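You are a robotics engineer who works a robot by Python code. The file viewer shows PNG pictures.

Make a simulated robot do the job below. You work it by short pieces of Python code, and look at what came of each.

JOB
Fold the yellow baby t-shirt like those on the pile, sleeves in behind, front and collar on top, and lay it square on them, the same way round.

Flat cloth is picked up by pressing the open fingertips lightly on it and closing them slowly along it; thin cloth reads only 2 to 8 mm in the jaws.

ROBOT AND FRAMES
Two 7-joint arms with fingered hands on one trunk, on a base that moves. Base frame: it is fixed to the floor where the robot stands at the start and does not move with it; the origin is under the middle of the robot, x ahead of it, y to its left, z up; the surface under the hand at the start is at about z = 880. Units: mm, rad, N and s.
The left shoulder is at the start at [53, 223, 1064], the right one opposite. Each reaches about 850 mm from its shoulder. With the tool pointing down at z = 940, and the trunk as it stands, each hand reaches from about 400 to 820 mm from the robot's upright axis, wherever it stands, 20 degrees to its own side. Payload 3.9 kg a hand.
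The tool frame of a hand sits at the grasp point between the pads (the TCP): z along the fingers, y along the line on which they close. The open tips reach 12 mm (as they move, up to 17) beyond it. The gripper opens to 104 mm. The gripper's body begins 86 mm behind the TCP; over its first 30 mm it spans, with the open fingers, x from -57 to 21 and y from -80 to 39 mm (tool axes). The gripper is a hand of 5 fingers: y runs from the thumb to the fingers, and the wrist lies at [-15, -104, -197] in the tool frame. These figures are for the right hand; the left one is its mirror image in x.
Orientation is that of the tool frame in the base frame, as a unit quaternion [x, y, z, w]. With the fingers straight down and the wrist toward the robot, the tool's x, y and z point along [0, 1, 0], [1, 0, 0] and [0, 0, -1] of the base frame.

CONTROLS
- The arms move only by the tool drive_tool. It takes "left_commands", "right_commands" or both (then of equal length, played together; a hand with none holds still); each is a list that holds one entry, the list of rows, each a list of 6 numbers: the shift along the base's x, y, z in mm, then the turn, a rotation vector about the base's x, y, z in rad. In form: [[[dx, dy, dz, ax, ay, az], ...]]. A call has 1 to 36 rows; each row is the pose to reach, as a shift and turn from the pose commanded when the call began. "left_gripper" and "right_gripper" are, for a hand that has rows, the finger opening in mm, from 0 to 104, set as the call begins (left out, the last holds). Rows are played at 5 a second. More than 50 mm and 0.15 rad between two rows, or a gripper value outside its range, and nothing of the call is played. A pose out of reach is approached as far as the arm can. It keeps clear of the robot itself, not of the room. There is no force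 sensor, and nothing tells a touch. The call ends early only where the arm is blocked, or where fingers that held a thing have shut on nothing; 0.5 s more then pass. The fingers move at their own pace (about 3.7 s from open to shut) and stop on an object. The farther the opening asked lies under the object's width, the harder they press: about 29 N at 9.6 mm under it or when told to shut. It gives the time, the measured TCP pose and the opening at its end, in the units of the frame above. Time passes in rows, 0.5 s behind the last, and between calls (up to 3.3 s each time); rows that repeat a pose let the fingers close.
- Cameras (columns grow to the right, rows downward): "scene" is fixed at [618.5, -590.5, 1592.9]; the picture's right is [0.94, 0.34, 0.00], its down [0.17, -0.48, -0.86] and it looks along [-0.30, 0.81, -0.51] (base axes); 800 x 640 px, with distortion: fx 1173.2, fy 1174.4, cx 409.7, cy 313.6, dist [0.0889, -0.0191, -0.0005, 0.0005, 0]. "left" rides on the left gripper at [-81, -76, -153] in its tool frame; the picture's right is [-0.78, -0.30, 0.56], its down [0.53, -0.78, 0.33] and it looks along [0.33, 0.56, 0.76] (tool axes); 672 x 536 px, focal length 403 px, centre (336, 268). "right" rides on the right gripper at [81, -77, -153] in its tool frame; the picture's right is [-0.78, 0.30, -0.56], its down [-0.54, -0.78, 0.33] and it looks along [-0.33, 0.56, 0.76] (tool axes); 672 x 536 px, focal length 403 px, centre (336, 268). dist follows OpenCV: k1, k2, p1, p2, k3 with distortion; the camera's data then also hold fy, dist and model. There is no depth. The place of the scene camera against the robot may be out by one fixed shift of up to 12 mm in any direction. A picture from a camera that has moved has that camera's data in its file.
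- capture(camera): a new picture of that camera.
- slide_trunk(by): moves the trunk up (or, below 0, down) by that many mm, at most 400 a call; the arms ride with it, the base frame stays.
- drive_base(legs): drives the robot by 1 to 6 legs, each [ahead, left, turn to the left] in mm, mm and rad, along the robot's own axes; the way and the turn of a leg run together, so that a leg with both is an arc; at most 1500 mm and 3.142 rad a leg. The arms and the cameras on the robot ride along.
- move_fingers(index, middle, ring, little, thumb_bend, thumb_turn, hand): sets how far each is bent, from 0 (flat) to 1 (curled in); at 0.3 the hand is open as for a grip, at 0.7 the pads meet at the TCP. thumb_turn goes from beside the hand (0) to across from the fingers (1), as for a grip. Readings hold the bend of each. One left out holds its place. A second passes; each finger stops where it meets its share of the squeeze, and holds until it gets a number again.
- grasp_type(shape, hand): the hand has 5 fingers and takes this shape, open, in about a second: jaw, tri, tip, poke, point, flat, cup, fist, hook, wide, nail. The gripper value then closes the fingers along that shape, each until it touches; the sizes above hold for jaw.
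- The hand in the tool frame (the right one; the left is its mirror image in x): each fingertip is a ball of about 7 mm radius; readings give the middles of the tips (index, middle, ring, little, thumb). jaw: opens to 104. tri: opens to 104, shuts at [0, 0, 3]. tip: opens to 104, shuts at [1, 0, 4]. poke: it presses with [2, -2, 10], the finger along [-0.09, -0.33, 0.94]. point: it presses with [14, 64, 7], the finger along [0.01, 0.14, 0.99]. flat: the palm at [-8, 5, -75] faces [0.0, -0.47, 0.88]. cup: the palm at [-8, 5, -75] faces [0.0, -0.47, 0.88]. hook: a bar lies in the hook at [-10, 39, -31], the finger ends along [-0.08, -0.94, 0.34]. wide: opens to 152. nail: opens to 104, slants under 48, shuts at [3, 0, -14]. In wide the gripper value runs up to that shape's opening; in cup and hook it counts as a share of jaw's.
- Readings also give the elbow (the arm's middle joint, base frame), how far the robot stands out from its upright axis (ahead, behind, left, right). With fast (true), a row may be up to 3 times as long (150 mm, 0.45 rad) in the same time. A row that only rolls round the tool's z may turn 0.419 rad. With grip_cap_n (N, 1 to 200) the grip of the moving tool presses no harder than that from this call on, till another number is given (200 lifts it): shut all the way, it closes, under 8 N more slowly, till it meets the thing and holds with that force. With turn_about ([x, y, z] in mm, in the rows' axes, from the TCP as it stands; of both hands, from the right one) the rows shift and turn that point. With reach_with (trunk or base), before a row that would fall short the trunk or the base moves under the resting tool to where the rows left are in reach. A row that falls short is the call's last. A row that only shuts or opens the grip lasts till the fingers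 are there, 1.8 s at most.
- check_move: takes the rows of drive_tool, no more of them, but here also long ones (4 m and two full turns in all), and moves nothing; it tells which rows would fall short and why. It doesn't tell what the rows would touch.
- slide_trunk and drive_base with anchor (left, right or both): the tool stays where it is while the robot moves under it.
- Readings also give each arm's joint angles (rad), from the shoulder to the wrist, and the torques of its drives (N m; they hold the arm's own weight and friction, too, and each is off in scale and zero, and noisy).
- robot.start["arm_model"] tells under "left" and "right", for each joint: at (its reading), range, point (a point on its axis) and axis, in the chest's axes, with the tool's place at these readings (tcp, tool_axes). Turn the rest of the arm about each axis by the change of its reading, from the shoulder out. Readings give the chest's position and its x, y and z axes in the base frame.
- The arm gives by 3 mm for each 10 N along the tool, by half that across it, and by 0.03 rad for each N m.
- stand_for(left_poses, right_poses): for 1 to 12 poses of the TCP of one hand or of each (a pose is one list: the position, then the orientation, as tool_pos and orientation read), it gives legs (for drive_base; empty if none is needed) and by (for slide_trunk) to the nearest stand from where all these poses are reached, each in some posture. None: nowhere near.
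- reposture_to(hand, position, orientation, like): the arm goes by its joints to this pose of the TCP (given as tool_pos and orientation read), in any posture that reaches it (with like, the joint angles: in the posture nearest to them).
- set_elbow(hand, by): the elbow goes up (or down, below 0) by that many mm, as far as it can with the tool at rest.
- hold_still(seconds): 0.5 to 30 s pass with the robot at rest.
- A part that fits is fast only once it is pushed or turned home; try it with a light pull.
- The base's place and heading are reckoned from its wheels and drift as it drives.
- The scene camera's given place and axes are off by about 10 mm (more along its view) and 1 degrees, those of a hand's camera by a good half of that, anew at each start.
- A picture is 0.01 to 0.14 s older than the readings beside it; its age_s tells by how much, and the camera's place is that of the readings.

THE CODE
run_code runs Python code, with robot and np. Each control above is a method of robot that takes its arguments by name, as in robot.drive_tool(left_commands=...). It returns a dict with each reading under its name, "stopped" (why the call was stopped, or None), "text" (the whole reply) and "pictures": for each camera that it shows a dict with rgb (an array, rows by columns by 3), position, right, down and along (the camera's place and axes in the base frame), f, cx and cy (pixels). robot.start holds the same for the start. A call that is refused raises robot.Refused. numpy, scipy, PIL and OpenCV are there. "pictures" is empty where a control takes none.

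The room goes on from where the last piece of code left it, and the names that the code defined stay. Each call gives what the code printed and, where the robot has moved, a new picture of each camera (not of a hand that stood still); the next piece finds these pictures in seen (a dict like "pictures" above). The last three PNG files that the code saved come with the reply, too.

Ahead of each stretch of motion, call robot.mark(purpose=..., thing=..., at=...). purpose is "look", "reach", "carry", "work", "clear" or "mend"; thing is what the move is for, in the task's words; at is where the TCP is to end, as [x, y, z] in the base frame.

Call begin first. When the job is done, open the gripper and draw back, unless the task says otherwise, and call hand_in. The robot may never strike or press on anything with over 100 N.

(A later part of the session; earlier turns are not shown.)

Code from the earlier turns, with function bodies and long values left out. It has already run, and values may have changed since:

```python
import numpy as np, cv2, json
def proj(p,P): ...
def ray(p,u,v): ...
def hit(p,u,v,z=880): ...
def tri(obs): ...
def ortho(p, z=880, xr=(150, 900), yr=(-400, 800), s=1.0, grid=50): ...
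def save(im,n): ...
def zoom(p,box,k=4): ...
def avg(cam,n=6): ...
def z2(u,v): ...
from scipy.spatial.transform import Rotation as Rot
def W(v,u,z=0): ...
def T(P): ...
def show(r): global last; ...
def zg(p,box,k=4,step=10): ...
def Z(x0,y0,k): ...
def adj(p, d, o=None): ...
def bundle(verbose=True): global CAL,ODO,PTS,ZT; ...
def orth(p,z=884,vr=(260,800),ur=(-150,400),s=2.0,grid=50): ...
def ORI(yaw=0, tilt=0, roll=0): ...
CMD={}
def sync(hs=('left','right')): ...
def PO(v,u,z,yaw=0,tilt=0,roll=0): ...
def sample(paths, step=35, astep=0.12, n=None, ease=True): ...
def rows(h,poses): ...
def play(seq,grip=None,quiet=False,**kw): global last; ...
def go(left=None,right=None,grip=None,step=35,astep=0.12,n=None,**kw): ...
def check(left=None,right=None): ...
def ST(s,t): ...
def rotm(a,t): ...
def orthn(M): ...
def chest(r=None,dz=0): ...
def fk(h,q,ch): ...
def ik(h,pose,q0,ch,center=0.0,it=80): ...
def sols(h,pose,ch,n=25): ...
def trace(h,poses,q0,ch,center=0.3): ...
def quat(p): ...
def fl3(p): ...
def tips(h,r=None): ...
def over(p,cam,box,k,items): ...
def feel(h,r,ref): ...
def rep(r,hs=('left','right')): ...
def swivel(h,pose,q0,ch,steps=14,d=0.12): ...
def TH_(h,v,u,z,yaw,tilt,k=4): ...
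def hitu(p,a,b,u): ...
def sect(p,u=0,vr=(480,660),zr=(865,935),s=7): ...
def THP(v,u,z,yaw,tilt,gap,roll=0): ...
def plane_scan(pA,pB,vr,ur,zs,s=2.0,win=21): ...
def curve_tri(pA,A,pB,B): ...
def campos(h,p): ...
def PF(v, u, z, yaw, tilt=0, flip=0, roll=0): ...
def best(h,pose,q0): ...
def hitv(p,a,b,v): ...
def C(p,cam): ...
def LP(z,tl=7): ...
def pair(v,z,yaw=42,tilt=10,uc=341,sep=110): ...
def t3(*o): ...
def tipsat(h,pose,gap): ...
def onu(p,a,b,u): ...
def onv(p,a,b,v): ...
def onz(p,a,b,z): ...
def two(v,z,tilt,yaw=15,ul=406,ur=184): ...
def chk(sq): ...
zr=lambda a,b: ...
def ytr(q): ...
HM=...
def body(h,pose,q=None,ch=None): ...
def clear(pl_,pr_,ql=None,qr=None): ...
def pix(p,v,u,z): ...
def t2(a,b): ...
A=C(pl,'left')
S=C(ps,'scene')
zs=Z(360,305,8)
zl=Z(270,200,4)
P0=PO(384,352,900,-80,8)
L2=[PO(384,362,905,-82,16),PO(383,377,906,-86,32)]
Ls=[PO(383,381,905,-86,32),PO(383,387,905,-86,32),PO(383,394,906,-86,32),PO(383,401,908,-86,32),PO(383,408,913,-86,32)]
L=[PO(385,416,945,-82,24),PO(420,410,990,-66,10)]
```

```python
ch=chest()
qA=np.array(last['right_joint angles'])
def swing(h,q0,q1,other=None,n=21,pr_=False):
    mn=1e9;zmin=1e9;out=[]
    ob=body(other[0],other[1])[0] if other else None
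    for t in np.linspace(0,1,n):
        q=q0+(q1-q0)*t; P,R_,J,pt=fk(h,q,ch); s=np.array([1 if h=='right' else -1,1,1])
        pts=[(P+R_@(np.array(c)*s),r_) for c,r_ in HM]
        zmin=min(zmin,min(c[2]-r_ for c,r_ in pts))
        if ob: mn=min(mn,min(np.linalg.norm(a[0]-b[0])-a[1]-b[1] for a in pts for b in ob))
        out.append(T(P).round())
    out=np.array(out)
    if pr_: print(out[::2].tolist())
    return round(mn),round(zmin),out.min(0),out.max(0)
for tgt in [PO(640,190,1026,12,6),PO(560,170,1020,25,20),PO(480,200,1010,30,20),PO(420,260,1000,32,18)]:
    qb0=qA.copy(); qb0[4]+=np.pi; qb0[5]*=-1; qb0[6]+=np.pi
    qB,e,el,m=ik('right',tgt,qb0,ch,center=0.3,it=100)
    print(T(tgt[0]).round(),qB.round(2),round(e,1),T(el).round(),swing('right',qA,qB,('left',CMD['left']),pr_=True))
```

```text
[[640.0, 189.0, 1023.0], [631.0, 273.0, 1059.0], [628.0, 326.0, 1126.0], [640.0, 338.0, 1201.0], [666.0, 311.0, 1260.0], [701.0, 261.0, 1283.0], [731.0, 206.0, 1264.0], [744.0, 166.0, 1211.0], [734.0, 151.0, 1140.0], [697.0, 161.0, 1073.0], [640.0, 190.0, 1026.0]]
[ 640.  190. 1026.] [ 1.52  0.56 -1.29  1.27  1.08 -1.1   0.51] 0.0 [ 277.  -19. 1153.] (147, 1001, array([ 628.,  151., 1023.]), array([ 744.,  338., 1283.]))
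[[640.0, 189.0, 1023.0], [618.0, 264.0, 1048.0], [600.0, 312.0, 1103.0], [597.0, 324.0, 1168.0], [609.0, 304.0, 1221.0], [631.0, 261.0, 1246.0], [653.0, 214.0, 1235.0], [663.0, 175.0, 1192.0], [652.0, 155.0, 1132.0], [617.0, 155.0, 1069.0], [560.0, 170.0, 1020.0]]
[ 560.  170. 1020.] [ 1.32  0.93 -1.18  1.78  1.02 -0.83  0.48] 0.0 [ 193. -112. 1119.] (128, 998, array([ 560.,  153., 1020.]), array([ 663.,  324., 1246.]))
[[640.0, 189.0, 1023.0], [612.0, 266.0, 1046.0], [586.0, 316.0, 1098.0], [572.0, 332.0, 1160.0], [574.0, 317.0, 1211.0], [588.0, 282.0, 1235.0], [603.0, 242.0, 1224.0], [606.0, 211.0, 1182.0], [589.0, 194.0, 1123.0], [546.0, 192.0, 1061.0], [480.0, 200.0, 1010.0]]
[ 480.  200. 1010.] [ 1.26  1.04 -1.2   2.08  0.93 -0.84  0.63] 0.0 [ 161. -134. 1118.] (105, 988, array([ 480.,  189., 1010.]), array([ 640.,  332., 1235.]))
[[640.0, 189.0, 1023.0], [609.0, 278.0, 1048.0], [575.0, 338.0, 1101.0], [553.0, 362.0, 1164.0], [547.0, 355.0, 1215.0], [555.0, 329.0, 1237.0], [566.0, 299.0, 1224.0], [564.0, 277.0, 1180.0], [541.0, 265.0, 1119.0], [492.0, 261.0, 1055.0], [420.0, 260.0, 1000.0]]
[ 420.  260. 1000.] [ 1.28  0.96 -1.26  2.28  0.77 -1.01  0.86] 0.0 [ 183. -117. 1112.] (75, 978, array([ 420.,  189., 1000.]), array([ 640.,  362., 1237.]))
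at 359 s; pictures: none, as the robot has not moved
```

```python
tgt=PO(415,262,995,32,18)
qB,e,el,m=ik('right',tgt,qb0,ch,center=0.3,it=100)
print(qB.round(2),swing('right',qA,qB,('left',CMD['left'])))
robot.mark(purpose='reach',thing="yellow t-shirt's back neck",at=fl3(tgt[0]))
r=robot.reposture_to(hand='right',position=fl3(tgt[0]),orientation=[float(x) for x in tgt[1].as_quat()],like=[float(x) for x in qB])
show(r); sync(('right',)); print(T(CMD['right'][0]))
ps=avg('scene',2);pl=avg('left',2);pr=avg('right',3)
save(zoom(pr,(0,150,400,536),2.6 if False else 3),'a')
save(np.hstack([orth(C(pl,'left'),892,(300,560),(220,440),3),orth(C(pr,'right'),892,(300,560),(220,440),3)]),'b')
```

```text
[ 1.26  0.96 -1.26  2.29  0.74 -1.02  0.88] (70, 973, array([415., 189., 995.]), array([ 640.,  363., 1233.]))
t 363.1 stopped None
left vuz [420.53 409.53 990.5 ] gap 29.7 q [0.918, 0.388, 0.033, 0.081] elbow [ 236.82  808.75 1137.  ] j [1.449, 0.803, -1.396, 1.958, 1.485, -0.843, 0.005]
right vuz [414.62 262.17 995.3 ] gap 31.3 q [0.308, 0.938, 0.149, 0.047] elbow [ 178.1 -115.  1102. ] j [1.222, 0.955, -1.22, 2.29, 0.745, -1.026, 0.853]
[414.62 262.17 995.3 ]
at 363 s; pictures: scene, right, a.png, b.png
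```

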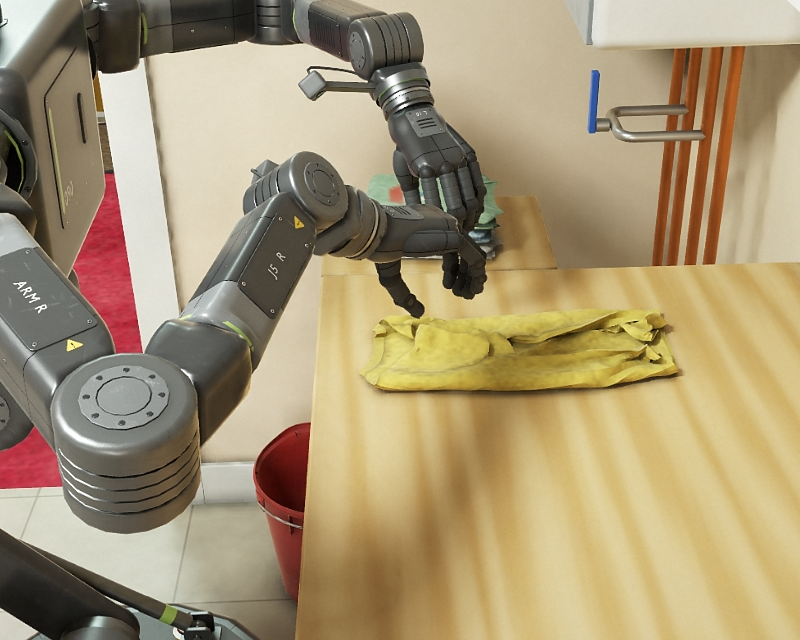

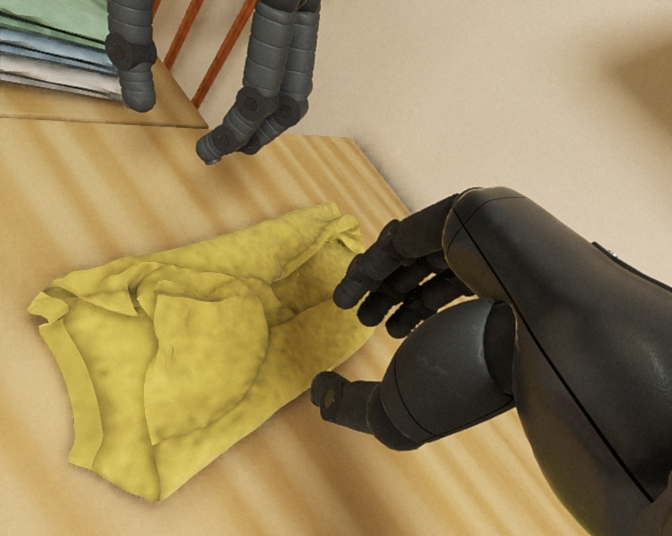

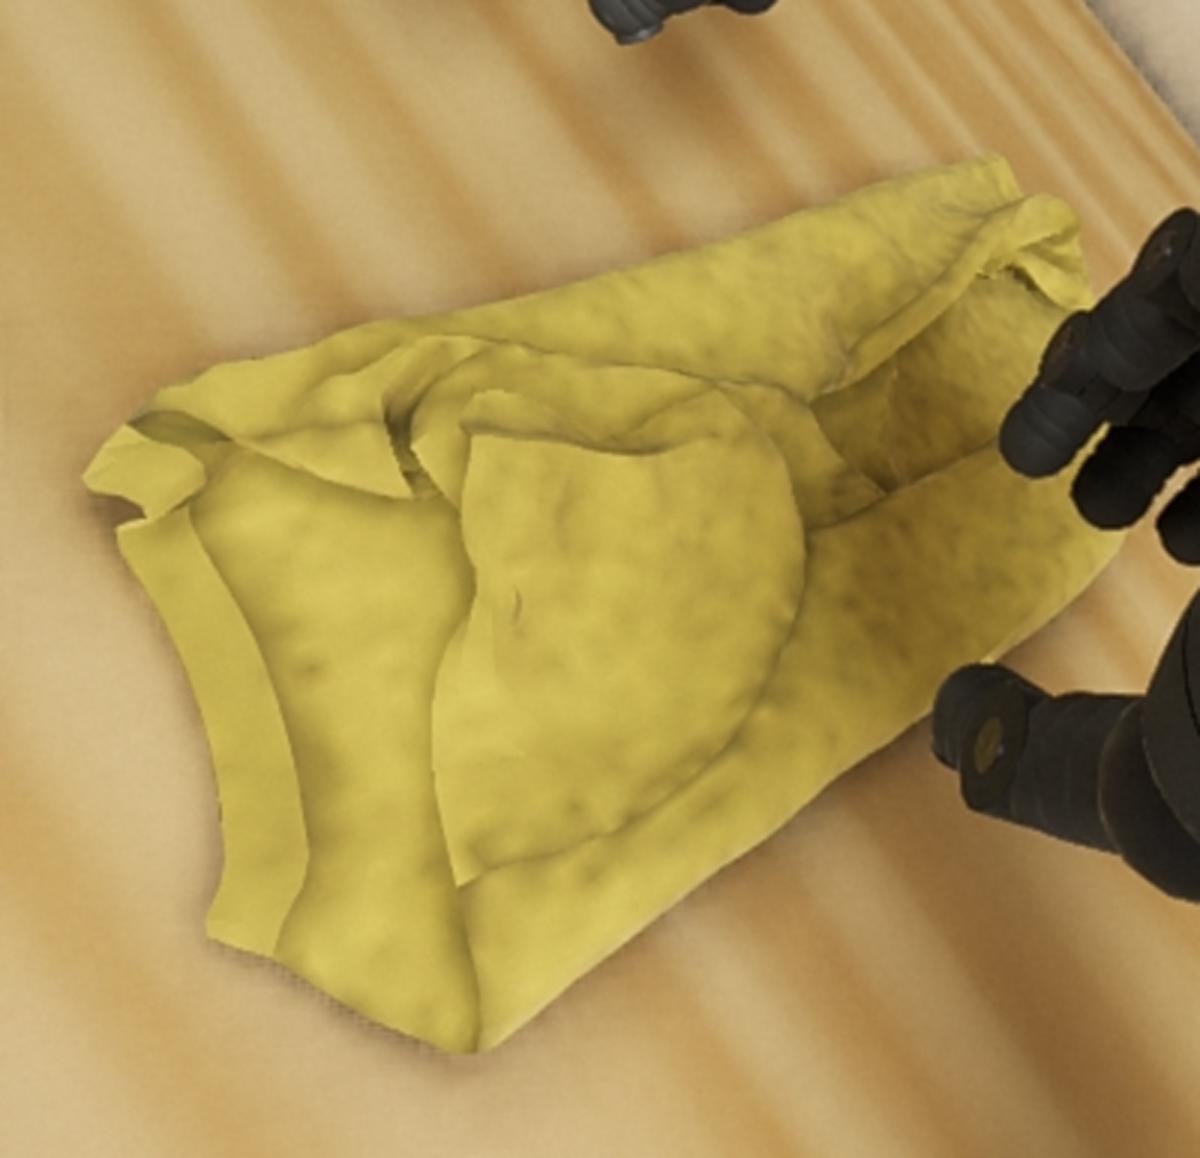

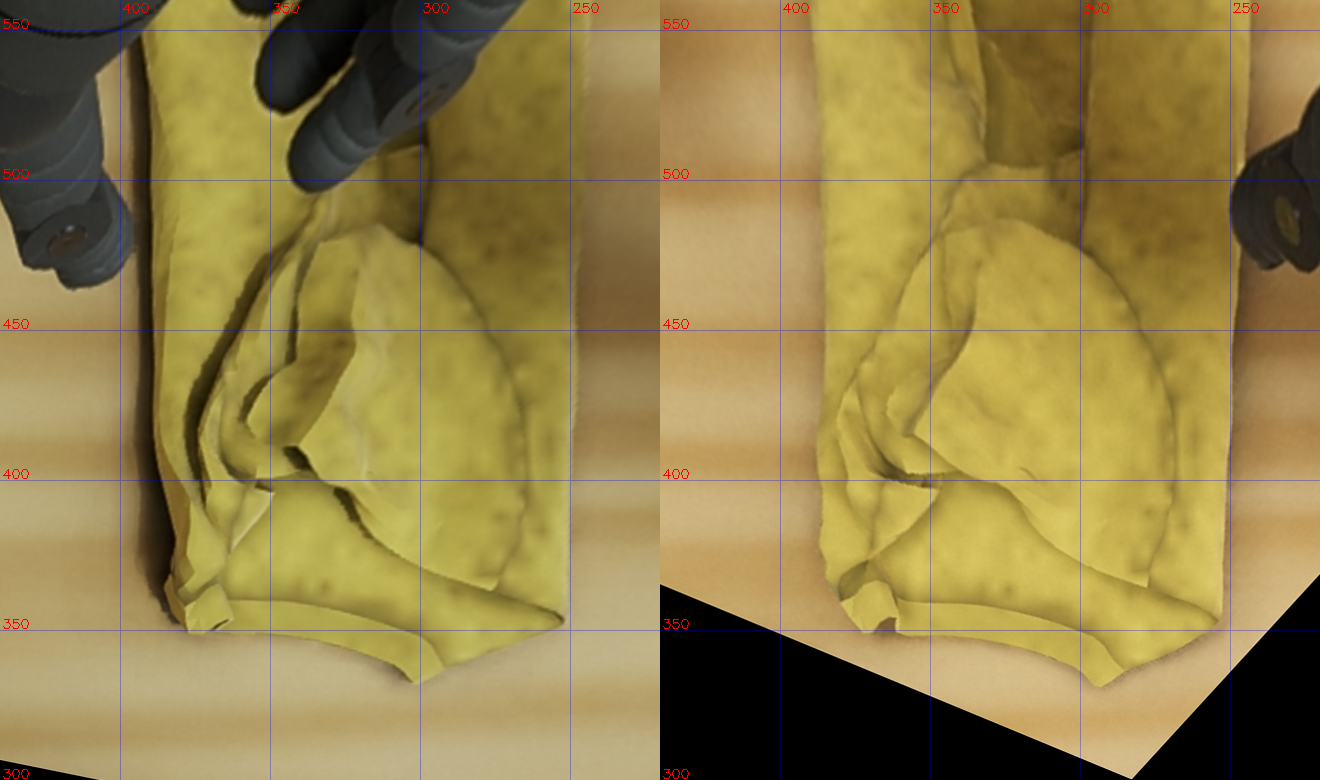

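```python
A=C(pl,'left');B=C(pr,'right');S=C(ps,'scene')
def hmap(A,B,vr,ur,zs=np.arange(880,925,0.5),s=3.0,win=21,thr=0.45):
    zz,sc=plane_scan(A,B,vr,ur,zs,s=s,win=win)
    col=cv2.applyColorMap(np.clip((zz-880)/40*255,0,255).astype(np.uint8),cv2.COLORMAP_TURBO)[...,::-1].copy(); col[sc<thr]=40
    for x in range(int(np.ceil(vr[0]/50)*50),vr[1],50): cv2.line(col,(0,int((vr[1]-x)*s)),(col.shape[1],int((vr[1]-x)*s)),(255,255,255),1); cv2.putText(col,str(x),(2,int((vr[1]-x)*s)-2),0,0.45,(255,255,255),1)
    for y in range(int(np.ceil(ur[0]/50)*50),ur[1],50): cv2.line(col,(int((ur[1]-y)*s),0),(int((ur[1]-y)*s),col.shape[0]),(255,255,255),1); cv2.putText(col,str(y),(int((ur[1]-y)*s)+2,12),0,0.45,(255,255,255),1)
    return zz,sc,col
zz,sc,col=hmap(A,B,(320,520),(230,410),s=4,win=27)
save(np.hstack([col,orth(B,900,(320,520),(230,410),4)]),'a')
us=(385,378,370,362,354,346,338,325,310,290,270,258)
print('   ',us)
for v_ in (360,375,390,405,420,435,450,465,480,495):
    print(v_,[ (float(zz[int((520-v_)*4),int((410-u_)*4)]) if sc[int((520-v_)*4),int((410-u_)*4)]>0.5 else None) for u_ in us])
save(zoom(pl,(330,250,570,400),6),'b')
```

```text
(385, 378, 370, 362, 354, 346, 338, 325, 310, 290, 270, 258)
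360 [None, 895.0, 894.5, 889.5, 888.0, 887.5, 892.0, 917.0, 880.0, 887.0, 890.5, 894.0]
375 [897.5, 902.0, 898.5, None, 884.0, 894.0, 883.0, 884.5, 886.5, 883.5, 898.0, 895.0]
390 [894.0, 908.5, 898.5, 900.0, 892.5, 891.5, 893.5, 888.0, 892.5, 891.0, 897.0, 907.0]
405 [881.0, 899.0, 899.0, 892.0, 896.5, 904.5, 924.5, 923.0, 891.5, 889.0, 896.0, None]
420 [881.5, 909.5, 900.5, 901.0, 901.5, 904.5, 910.5, None, 892.5, 892.5, 895.5, None]
435 [888.0, None, 918.0, 917.0, 887.5, 888.5, 914.0, 907.0, 894.0, 893.5, 896.0, None]
450 [887.0, 892.5, 897.5, 896.0, 901.0, 895.0, 887.5, 905.5, 896.0, 894.0, 898.0, None]
465 [893.0, 894.0, 894.5, None, 900.5, 900.0, 885.0, 904.0, 897.0, 894.0, 896.5, 896.5]
480 [887.0, 896.0, 895.5, 893.5, 895.0, 900.5, 901.0, 891.5, 896.0, 894.5, 895.5, 895.0]
495 [886.0, 896.5, 897.0, 895.5, 895.0, None, 902.0, None, 888.0, 895.0, 906.0, 895.5]
at 363 s; pictures: a.png, b.png
```

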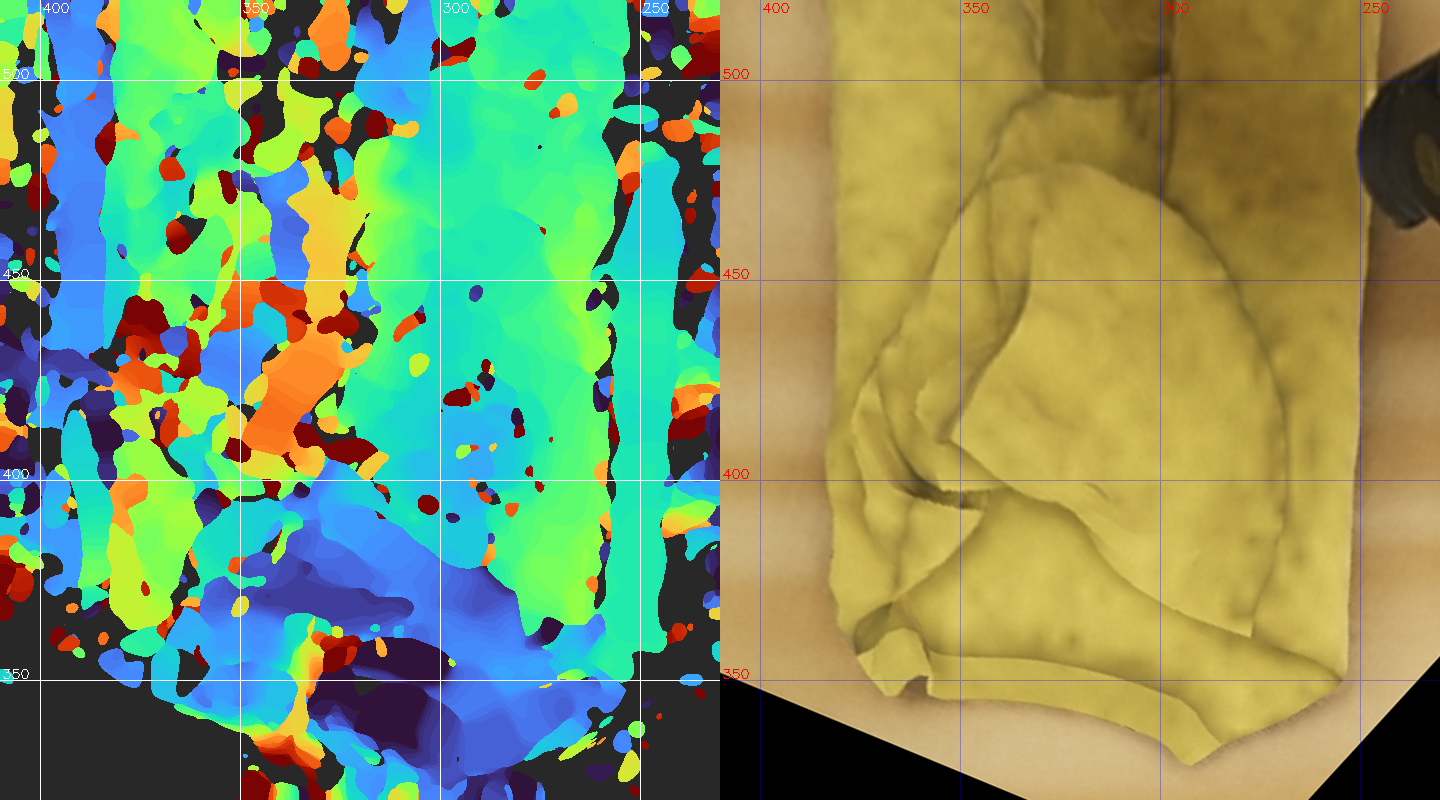

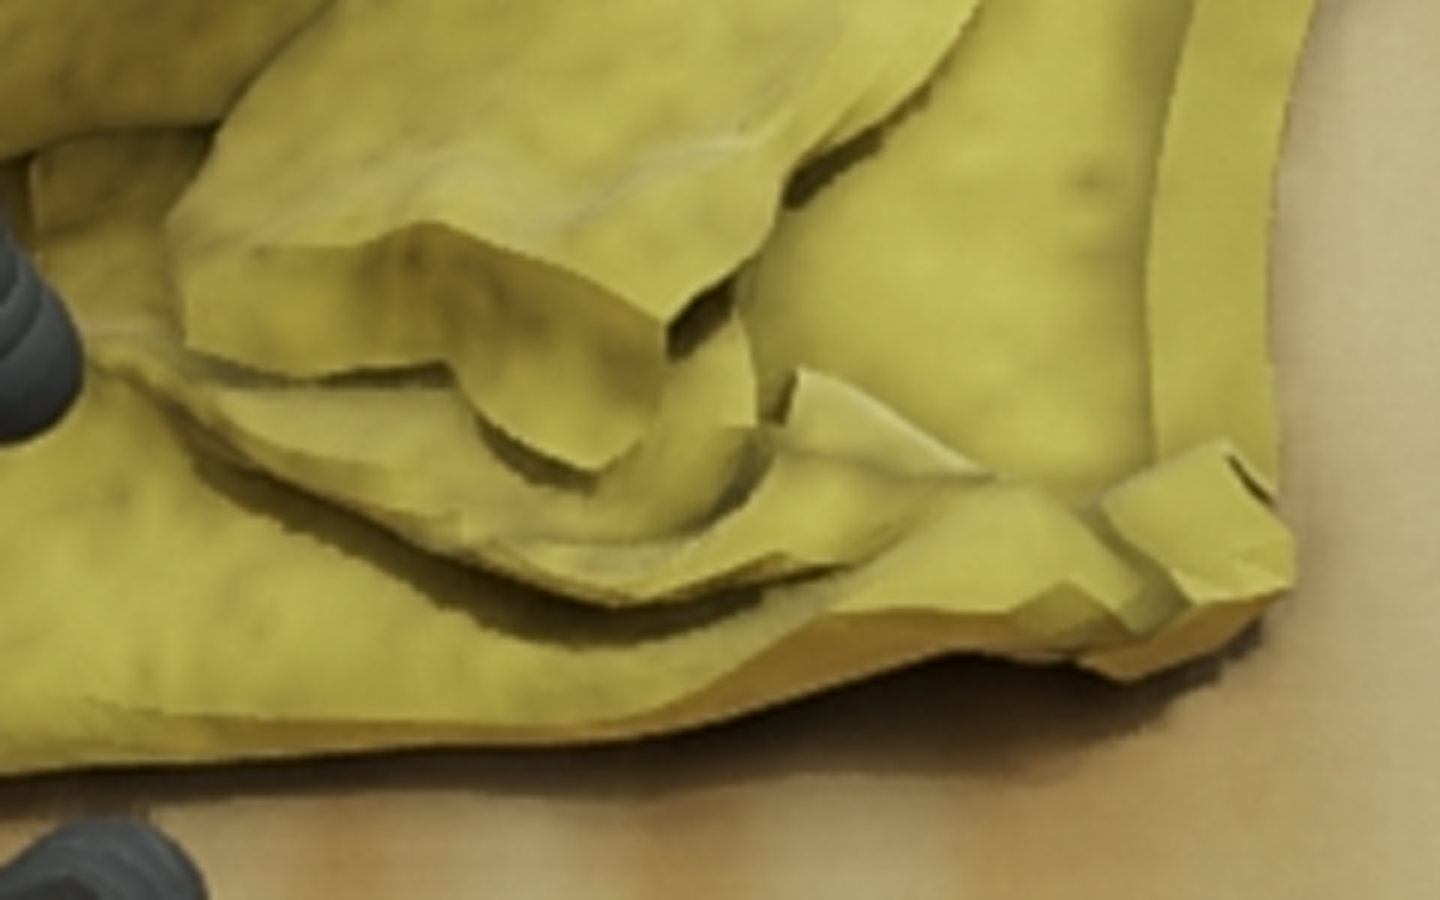

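```python
PIN=THP(363,306,889.5,62,30,14)
P0=PO(424,377,901.5,-105,10)
path=[P0,PO(424,385,930,-102,14),PO(422,415,940,-98,20),PO(420,438,922,-95,24),PO(420,410,925,-95,10),PO(420,380,906,-95,4)]
for p in path: print(clear(p,PIN))
for h,p,g in (('left',P0,16),('right',PIN,14)): print(h,np.array([T(x) for x in tipsat(h,p,g)]).round(0).tolist())
for p in path[2:4]: print([(T(c).round().astype(int).tolist(),r_) for c,r_ in body('left',p)[0][2:9]])
R=[THP(366,290,945,50,26,14),THP(363,305,908,62,30,14),PIN]
L=[PO(424,392,960,-90,10),PO(424,378,932,-105,10),PO(424,378,932,-105,10)]
print(chk({'left':L+path,'right':R+[PIN]*len(path)}))
```

```text
clear -3 (L1,R1) errL 0 errR 0 mL 0.83 mR 0.38 j4 1.47 2.14
clear 11 (L1,R1) errL 0 errR 0 mL 0.85 mR 0.38 j4 1.53 2.14
clear 42 (L1,R1) errL 0 errR 0 mL 0.84 mR 0.38 j4 1.59 2.14
clear 61 (L1,R1) errL 0 errR 0 mL 0.80 mR 0.38 j4 1.60 2.14
clear 25 (L1,R1) errL 0 errR 0 mL 0.87 mR 0.38 j4 1.65 2.14
clear -4 (L1,R1) errL 0 errR 0 mL 0.90 mR 0.38 j4 1.62 2.14
left [[414.0, 364.0, 900.0], [431.0, 359.0, 900.0], [446.0, 355.0, 904.0], [461.0, 351.0, 916.0], [428.0, 392.0, 896.0]]
right [[370.0, 331.0, 903.0], [385.0, 323.0, 903.0], [398.0, 315.0, 907.0], [410.0, 304.0, 918.0], [363.0, 306.0, 890.0]]
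[([440, 434, 1033], 42), ([429, 463, 970], 14), ([434, 500, 1015], 25), ([449, 498, 1058], 42), ([460, 576, 1090], 55), ([359, 550, 1057], 26), ([398, 564, 1074], 22)]
[([437, 464, 1014], 42), ([424, 488, 949], 14), ([428, 529, 991], 25), ([443, 530, 1034], 42), ([450, 611, 1060], 55), ([351, 577, 1030], 26), ([389, 595, 1045], 22)]
True
at 363 s; pictures: scene
```

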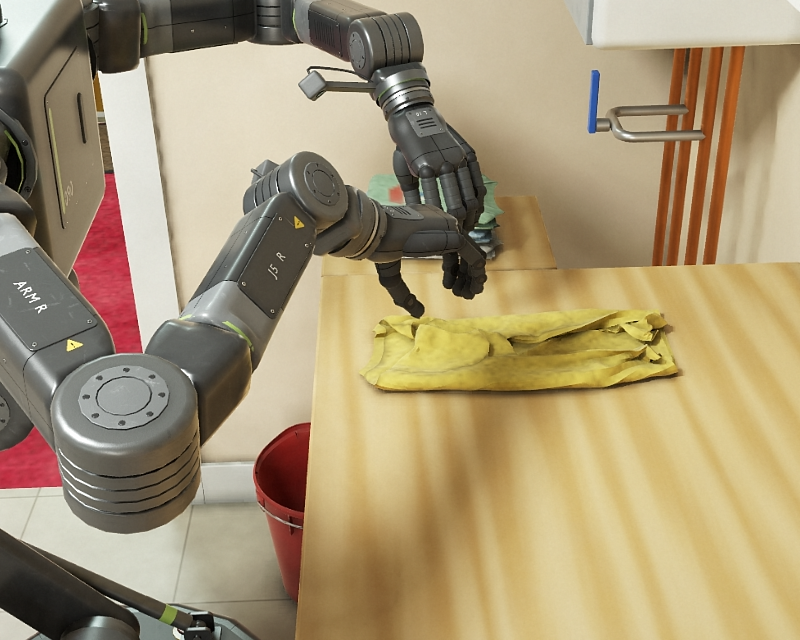

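```python
PIN=THP(356,291,889.5,55,36,14)
P0=PO(424,377,901.5,-105,14)
print(clear(P0,PIN),clear(PO(420,380,906,-95,10),PIN))
R=[THP(362,275,945,46,28,14),THP(356,290,908,55,36,14)]
L=[PO(424,392,962,-90,12),PO(424,378,930,-105,14)]
if chk({'left':L+[P0],'right':R+[PIN]}):
    robot.mark(purpose='mend',thing="yellow t-shirt's left shoulder fold",at=fl3(P0[0]))
    r=go(left=L,right=R,grip={'left':16,'right':14},step=26,quiet=True); REF=r
    r=go(right=[PIN],n=2); rep(r,('right',))
    pl=avg('left',3);pr=avg('right',3);ps=avg('scene',2)
    g=r['left_finger_gap']
    its=[(x,7,(255,0,0)) for x in tipsat('left',P0,g)]
    save(over(pl,'left',(280,260,520,480),4,its),'a')
    save(over(pr,'right',(100,150,420,400),4,its),'b')
    print(g)
```

```text
clear 23 (L1,R1) errL 0 errR 0 mL 0.83 mR 0.30 j4 1.46 2.21 clear 24 (L1,R1) errL 0 errR 0 mL 0.90 mR 0.30 j4 1.61 2.21
t 367.5 stopped None
left vuz [424.   377.69 929.5 ] gap 14.9 q [0.991, 0.06, 0.007, 0.121] elbow [ 270.36  741.59 1080.  ] j [1.26, 0.55, -1.288, 1.48, 2.028, -1.14, -1.087]
right vuz [361.74 299.15 901.2 ] gap 12.7 q [0.11, 0.945, 0.305, 0.036] elbow [ 109.61 -132.95 1045.  ] j [0.77, 1.052, -1.265, 2.201, 0.332, -0.232, 0.689]
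right err [-0.2  -0.35  0.46] 0.004 rows 2
right z 901.2 cmd 900.7 F [2.62 2.89 0.74] dt [-0.17  1.01 -1.1   0.09  0.1  -0.35 -0.01] gap 12.7 tips [[6.2, 13.8, 3.6], [-10.7, 14.0, 3.7], [0.5, -14.0, 3.1]]
14.9
at 368 s; pictures: scene, right, left, a.png, b.png
```

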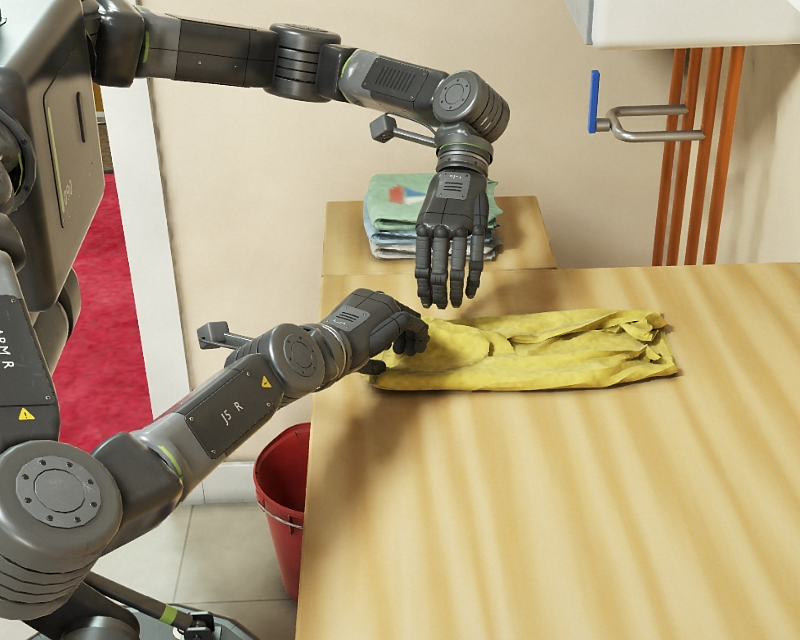

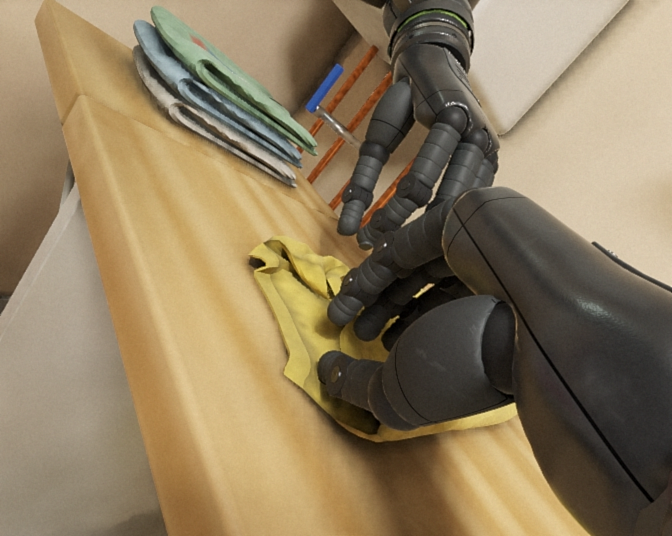

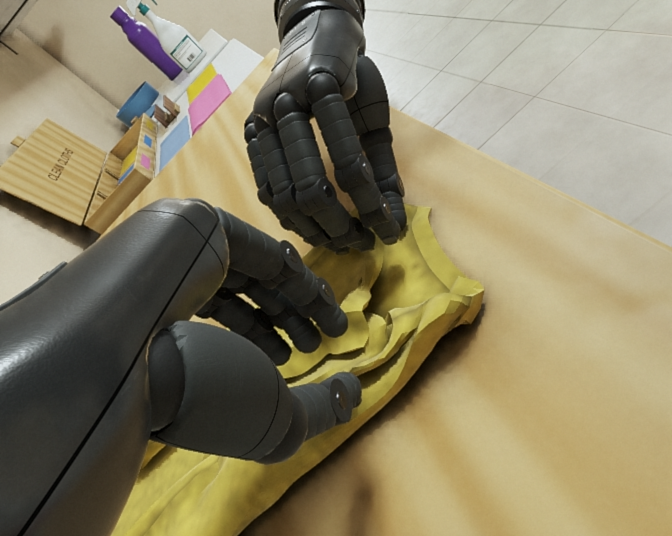

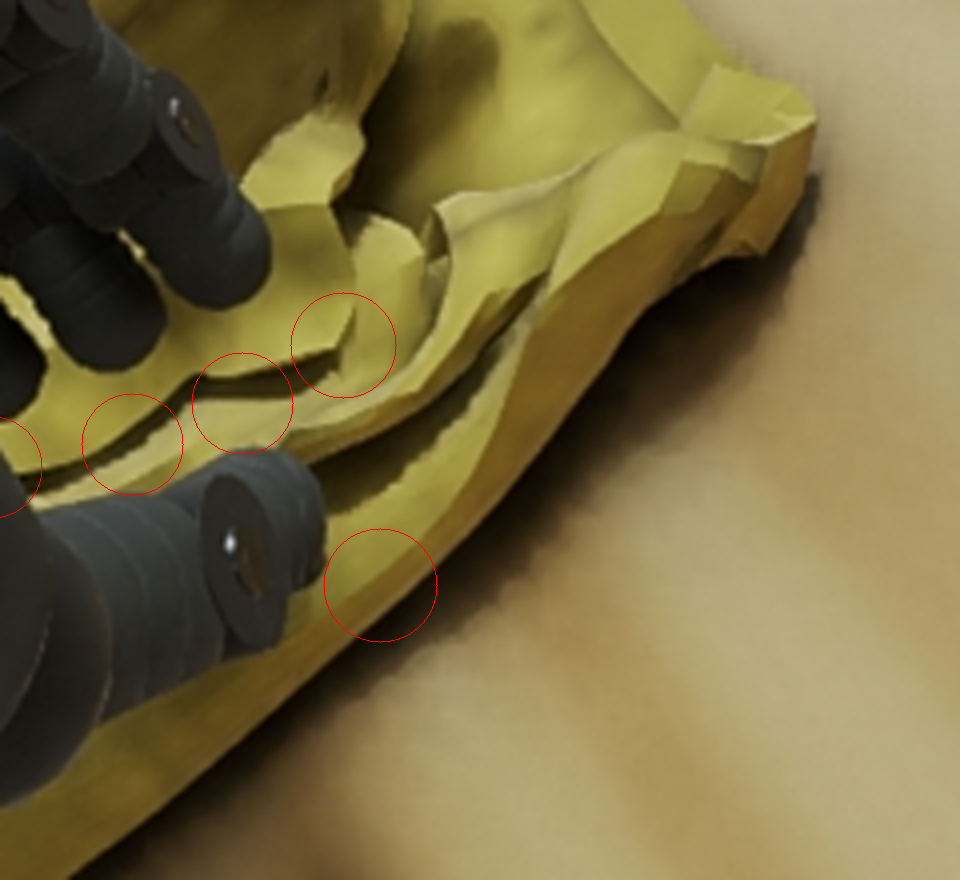

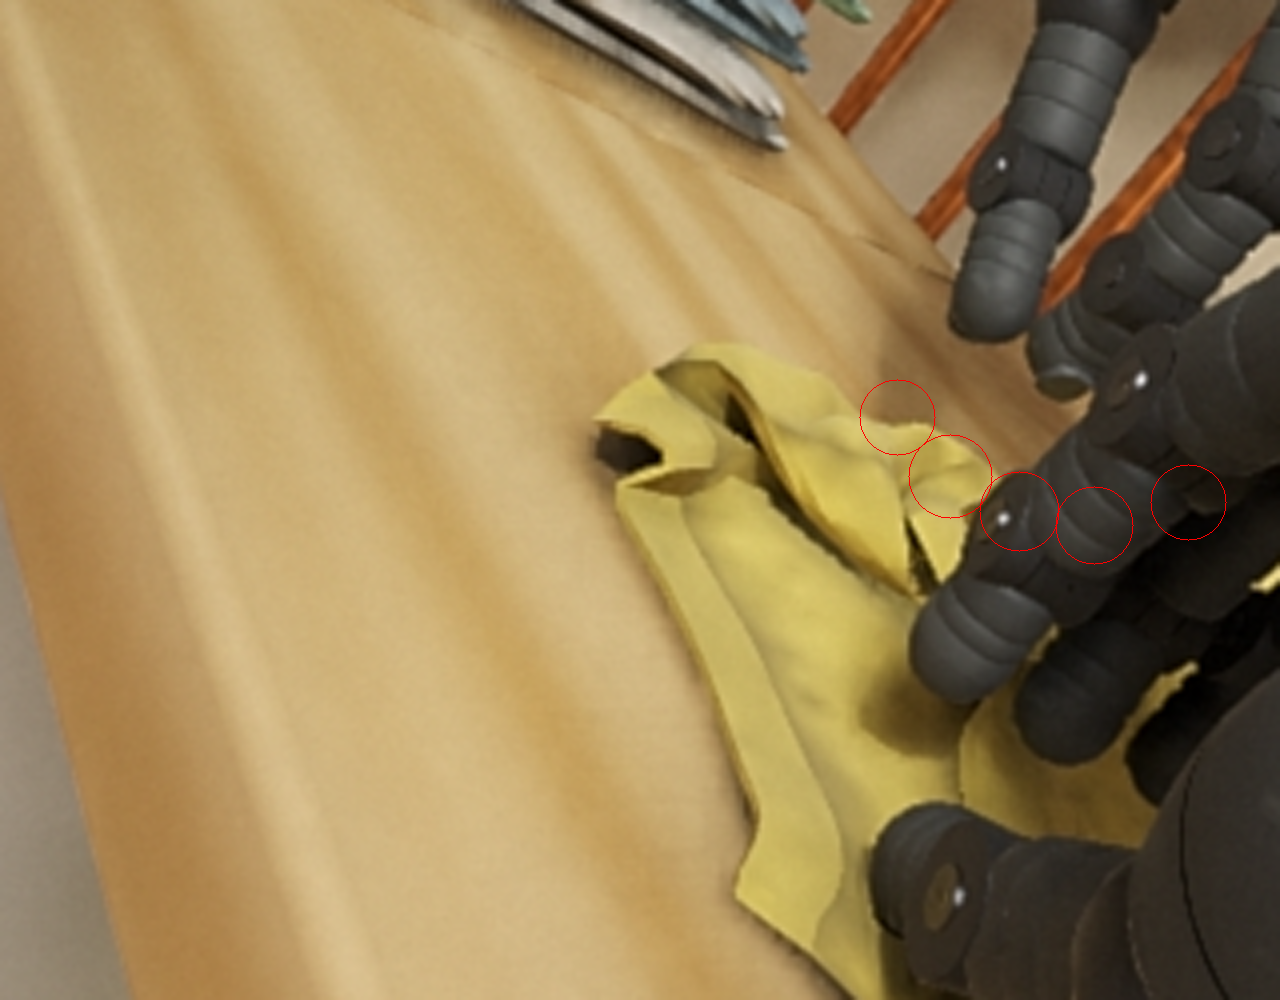

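```python
PIN=THP(356,291,888.2,55,36,14)
Pa=PO(424,380.5,910,-105,7); P0=PO(424,378,902,-105,6)
print(clear(P0,PIN))
r=go(left=[Pa,P0],right=[PIN,PIN],n=4,quiet=True); rep(r)
pa=avg('left',1)
r=play({'left':[P0]*5},{'left':0},quiet=True); print(r['left_fingertips'])
r=go(left=[PO(424,386,928,-103,11)],n=3)
pl=avg('left',2);pr=avg('right',2)
save(np.hstack([zoom(pa,(260,240,520,480),3),zoom(pl,(260,240,520,480),3)]),'a')
save(zoom(pr,(200,150,420,400),4),'b')
```

```text
clear 17 (L1,R1) errL 0 errR 0 mL 0.82 mR 0.31 j4 1.49 2.20
left z 901.4 cmd 902.0 F [-0.46 -0.08  0.09] dt [ 0.48 -0.72  0.06 -0.37 -0.11  0.02 -0.01] gap 14.9 tips [[-5.4, 14.3, 3.9], [10.9, 14.5, 4.1], [-0.3, -16.0, 3.1]]
right z 900.8 cmd 899.4 F [1.71 1.92 2.56] dt [-1.23  1.04 -1.49 -0.63  0.07 -0.53 -0.05] gap 13.8 tips [[6.2, 13.8, 3.6], [-10.7, 14.0, 3.7], [0.5, -14.0, 3.1]]
[[-2.1, 5.5, 5.0], [11.3, 0.4, 5.2], [26.3, 0.2, 0.5], [43.3, 2.1, -12.5], [1.6, -2.1, 3.0]]
t 372.2 stopped None
left vuz [424.09 386.59 928.  ] gap 0.0 q [0.993, 0.077, 0.007, 0.093] elbow [ 269.79  748.27 1089.  ] j [1.288, 0.572, -1.321, 1.518, 1.983, -1.121, -1.021]
right vuz [362.11 299.54 901.5 ] gap 14.6 q [0.11, 0.945, 0.306, 0.036] elbow [ 109.98 -132.02 1045.  ] j [0.77, 1.051, -1.265, 2.199, 0.332, -0.23, 0.688]
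left err [0.09 0.59 0.  ] 0.006 rows 3
at 373 s; pictures: scene, left, a.png, b.png
```

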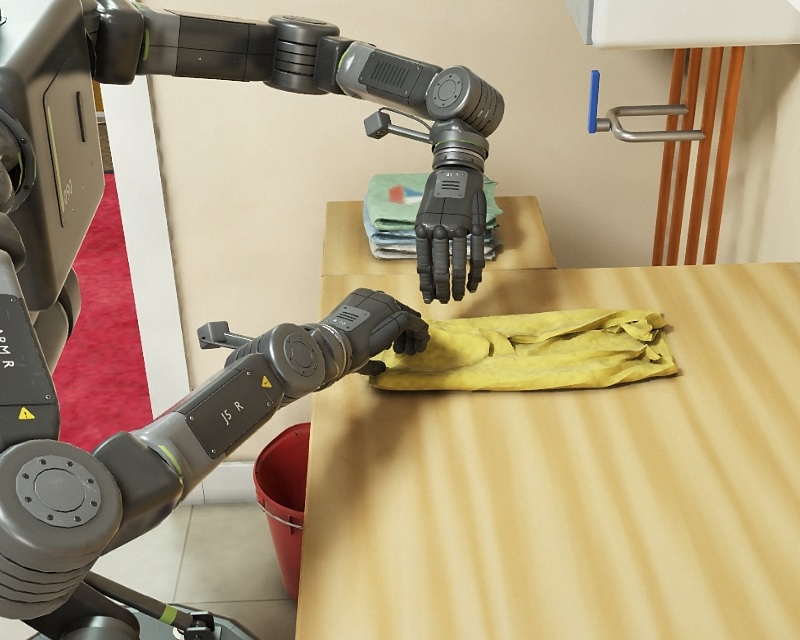

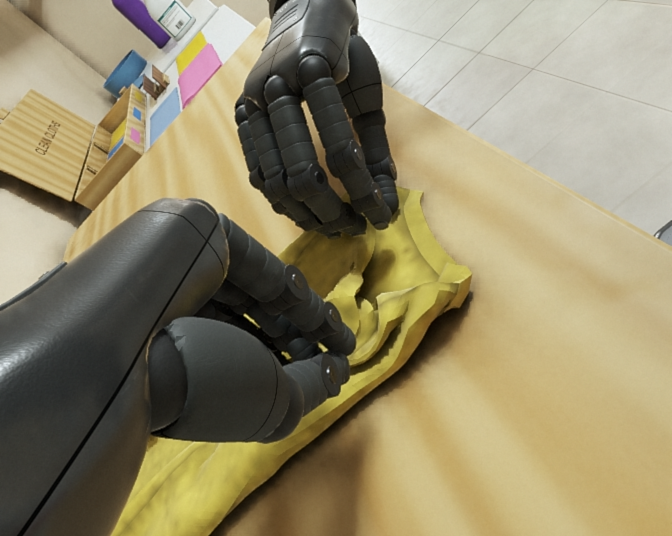

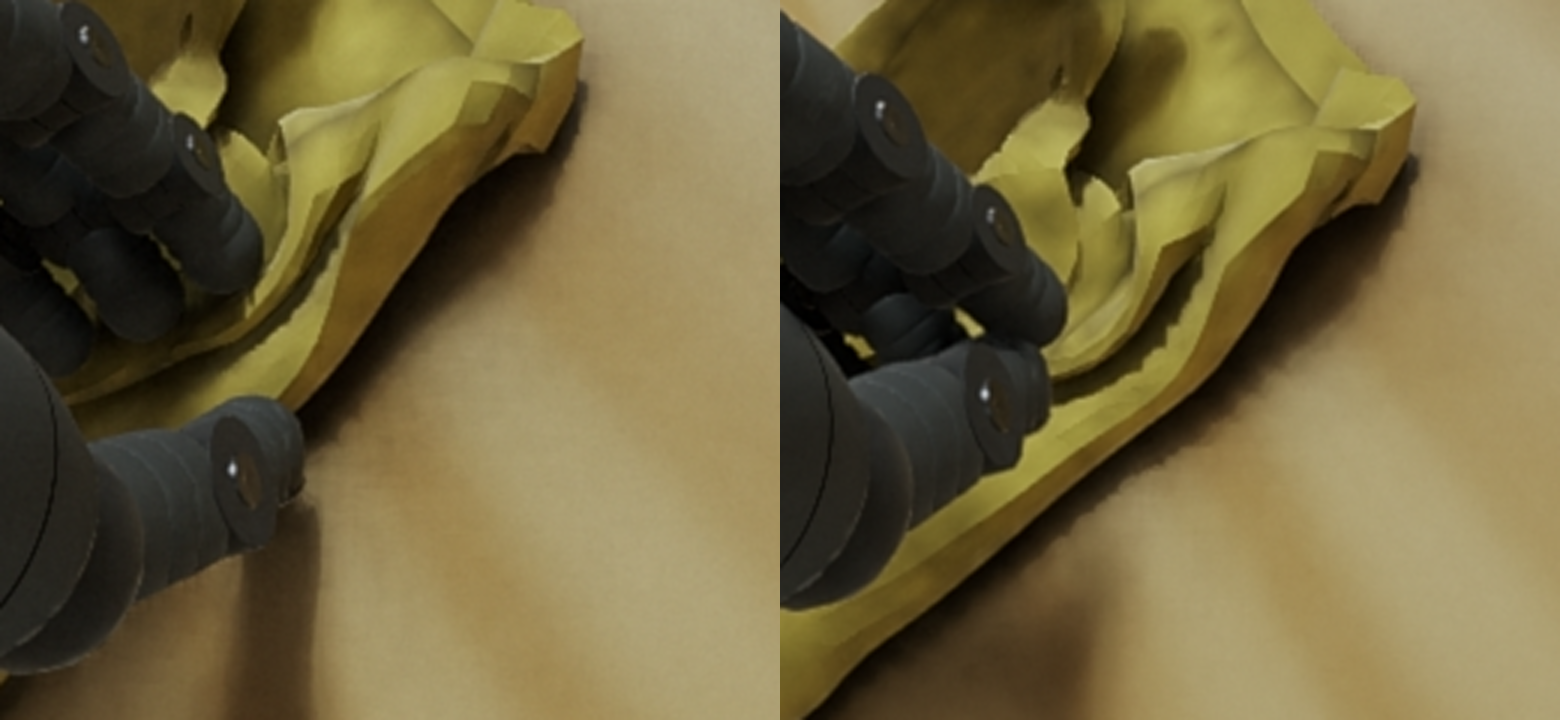

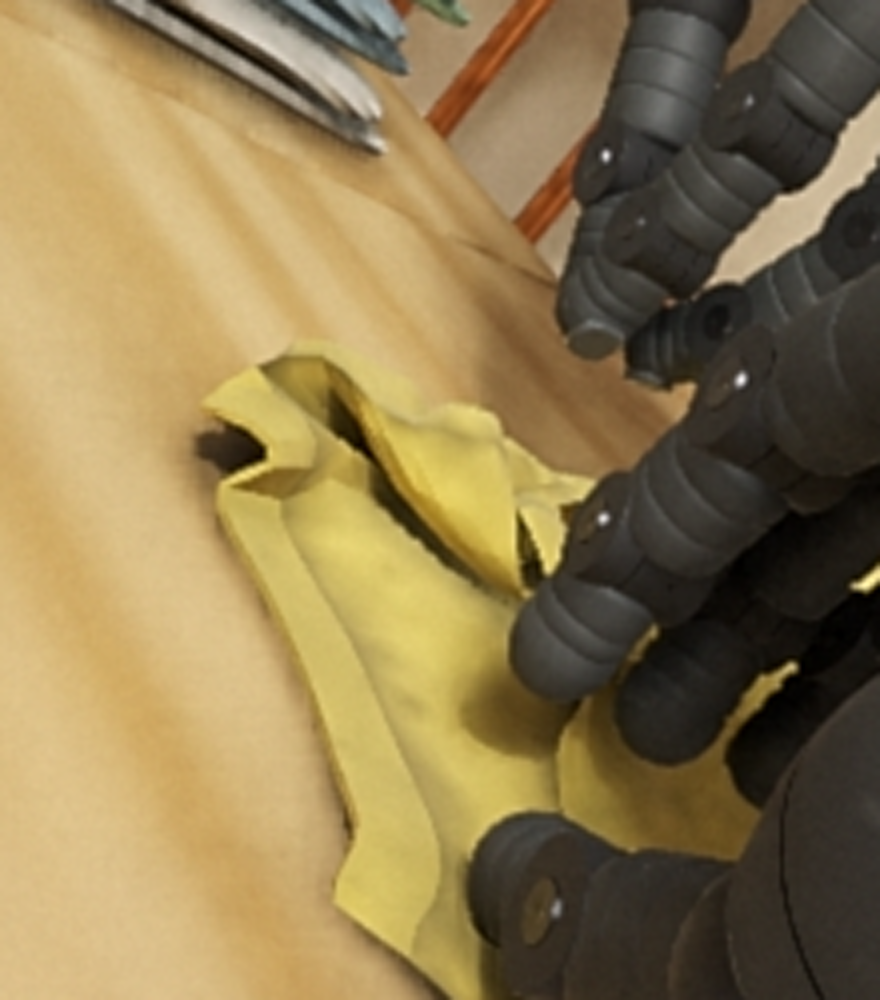

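```python
def fingers(h,pose,gap):
    s=np.array([1 if h=='right' else -1,1,1]); out=[]
    for x,dz,dy in ((6,4,7),(-11,4,7),(-27,0,8),(-42,-12,10)):
        ch_=[np.array(p,float) for p in ((x,20,-98),(x,40+gap*0.22,-52+dz*0.4),(x,20+gap*0.42,-24+dz),(x,gap/2+dy,dz))]
        for a,b in zip(ch_,ch_[1:]): out+=[(a+(b-a)*t,9.5) for t in (0,.25,.5,.75)]
        out.append((ch_[-1],7))
    ch_=[np.array(p,float) for p in ((0,-50,-100),(0,-36-gap*0.25,-55),(0,-18-gap*0.42,-20),(0,-8-gap/2,3))]
    for a,b in zip(ch_,ch_[1:]): out+=[(a+(b-a)*t,10) for t in (0,.25,.5,.75)]
    out.append((ch_[-1],7))
    out+=[(np.array(c,float),r_) for c,r_ in [((-5,5,-110),28),((-30,5,-110),28),((0,-50,-105),24),((-15,-40,-140),40),((-15,-104,-197),55),((81,-77,-153),26),((45,-90,-175),22)]]
    return [(pose[0]+pose[1].apply(c*s),r_) for c,r_ in out]
def clear2(pl_,gl,pr_,gr):
    a=fingers('left',pl_,gl);b=fingers('right',pr_,gr)
    return min((round(np.linalg.norm(x[0]-y[0])-x[1]-y[1]),i,j) for i,x in enumerate(a) for j,y in enumerate(b))
def IXP(v,u,z,yaw,tilt,lean,gap,h='left'):
    # pose by index tip; lean + raises the little-finger side
    s=1 if h=='right' else -1
    R_=ORI(yaw,tilt)*Rot.from_euler('y',-s*lean,degrees=True)
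    return (W(v,u,z)-R_.apply([6*s,gap/2+7,4]),R_)
g=36
for lean in (22,):
    p=IXP(381,340,892.6,-105,-15,lean,g); print(np.array([T(x) for x in tipsat('left',p,g)]).round(0).tolist())
for pin in (PIN,THP(356,291,888.2,75,45,14),THP(352,277,888.2,68,40,14)):
    print([clear2(IXP(381,u_,892.6,-105,t_,22,g),g,pin,14) for u_,t_ in ((340,-15),(340,-5),(346,-10))])
pl=avg('left',1); save(over(last['pictures']['scene'],'scene',(330,180,520,400),5,[(c,r_,(255,0,0)) for c,r_ in fingers('left',CMD['left'],0)[:65]+fingers('right',CMD['right'],14)[:65]]) if 'scene' in last.get('pictures',{}) else over(avg('scene',1),'scene',(330,180,520,400),5,[(c,r_,(255,0,0)) for c,r_ in fingers('left',CMD['left'],0)[:65]+fingers('right',CMD['right'],14)[:65]]),'a')
```

```text
[[381.0, 340.0, 893.0], [396.0, 334.0, 899.0], [408.0, 328.0, 908.0], [415.0, 319.0, 924.0], [399.0, 385.0, 909.0]]
[(-14, 16, 5), (-9, 17, 6), (-9, 17, 7)]
[(-12, 4, 8), (-3, 4, 8), (-2, 4, 8)]
[(-2, 4, 8), (7, 4, 7), (8, 4, 8)]
at 373 s; pictures: a.png
```

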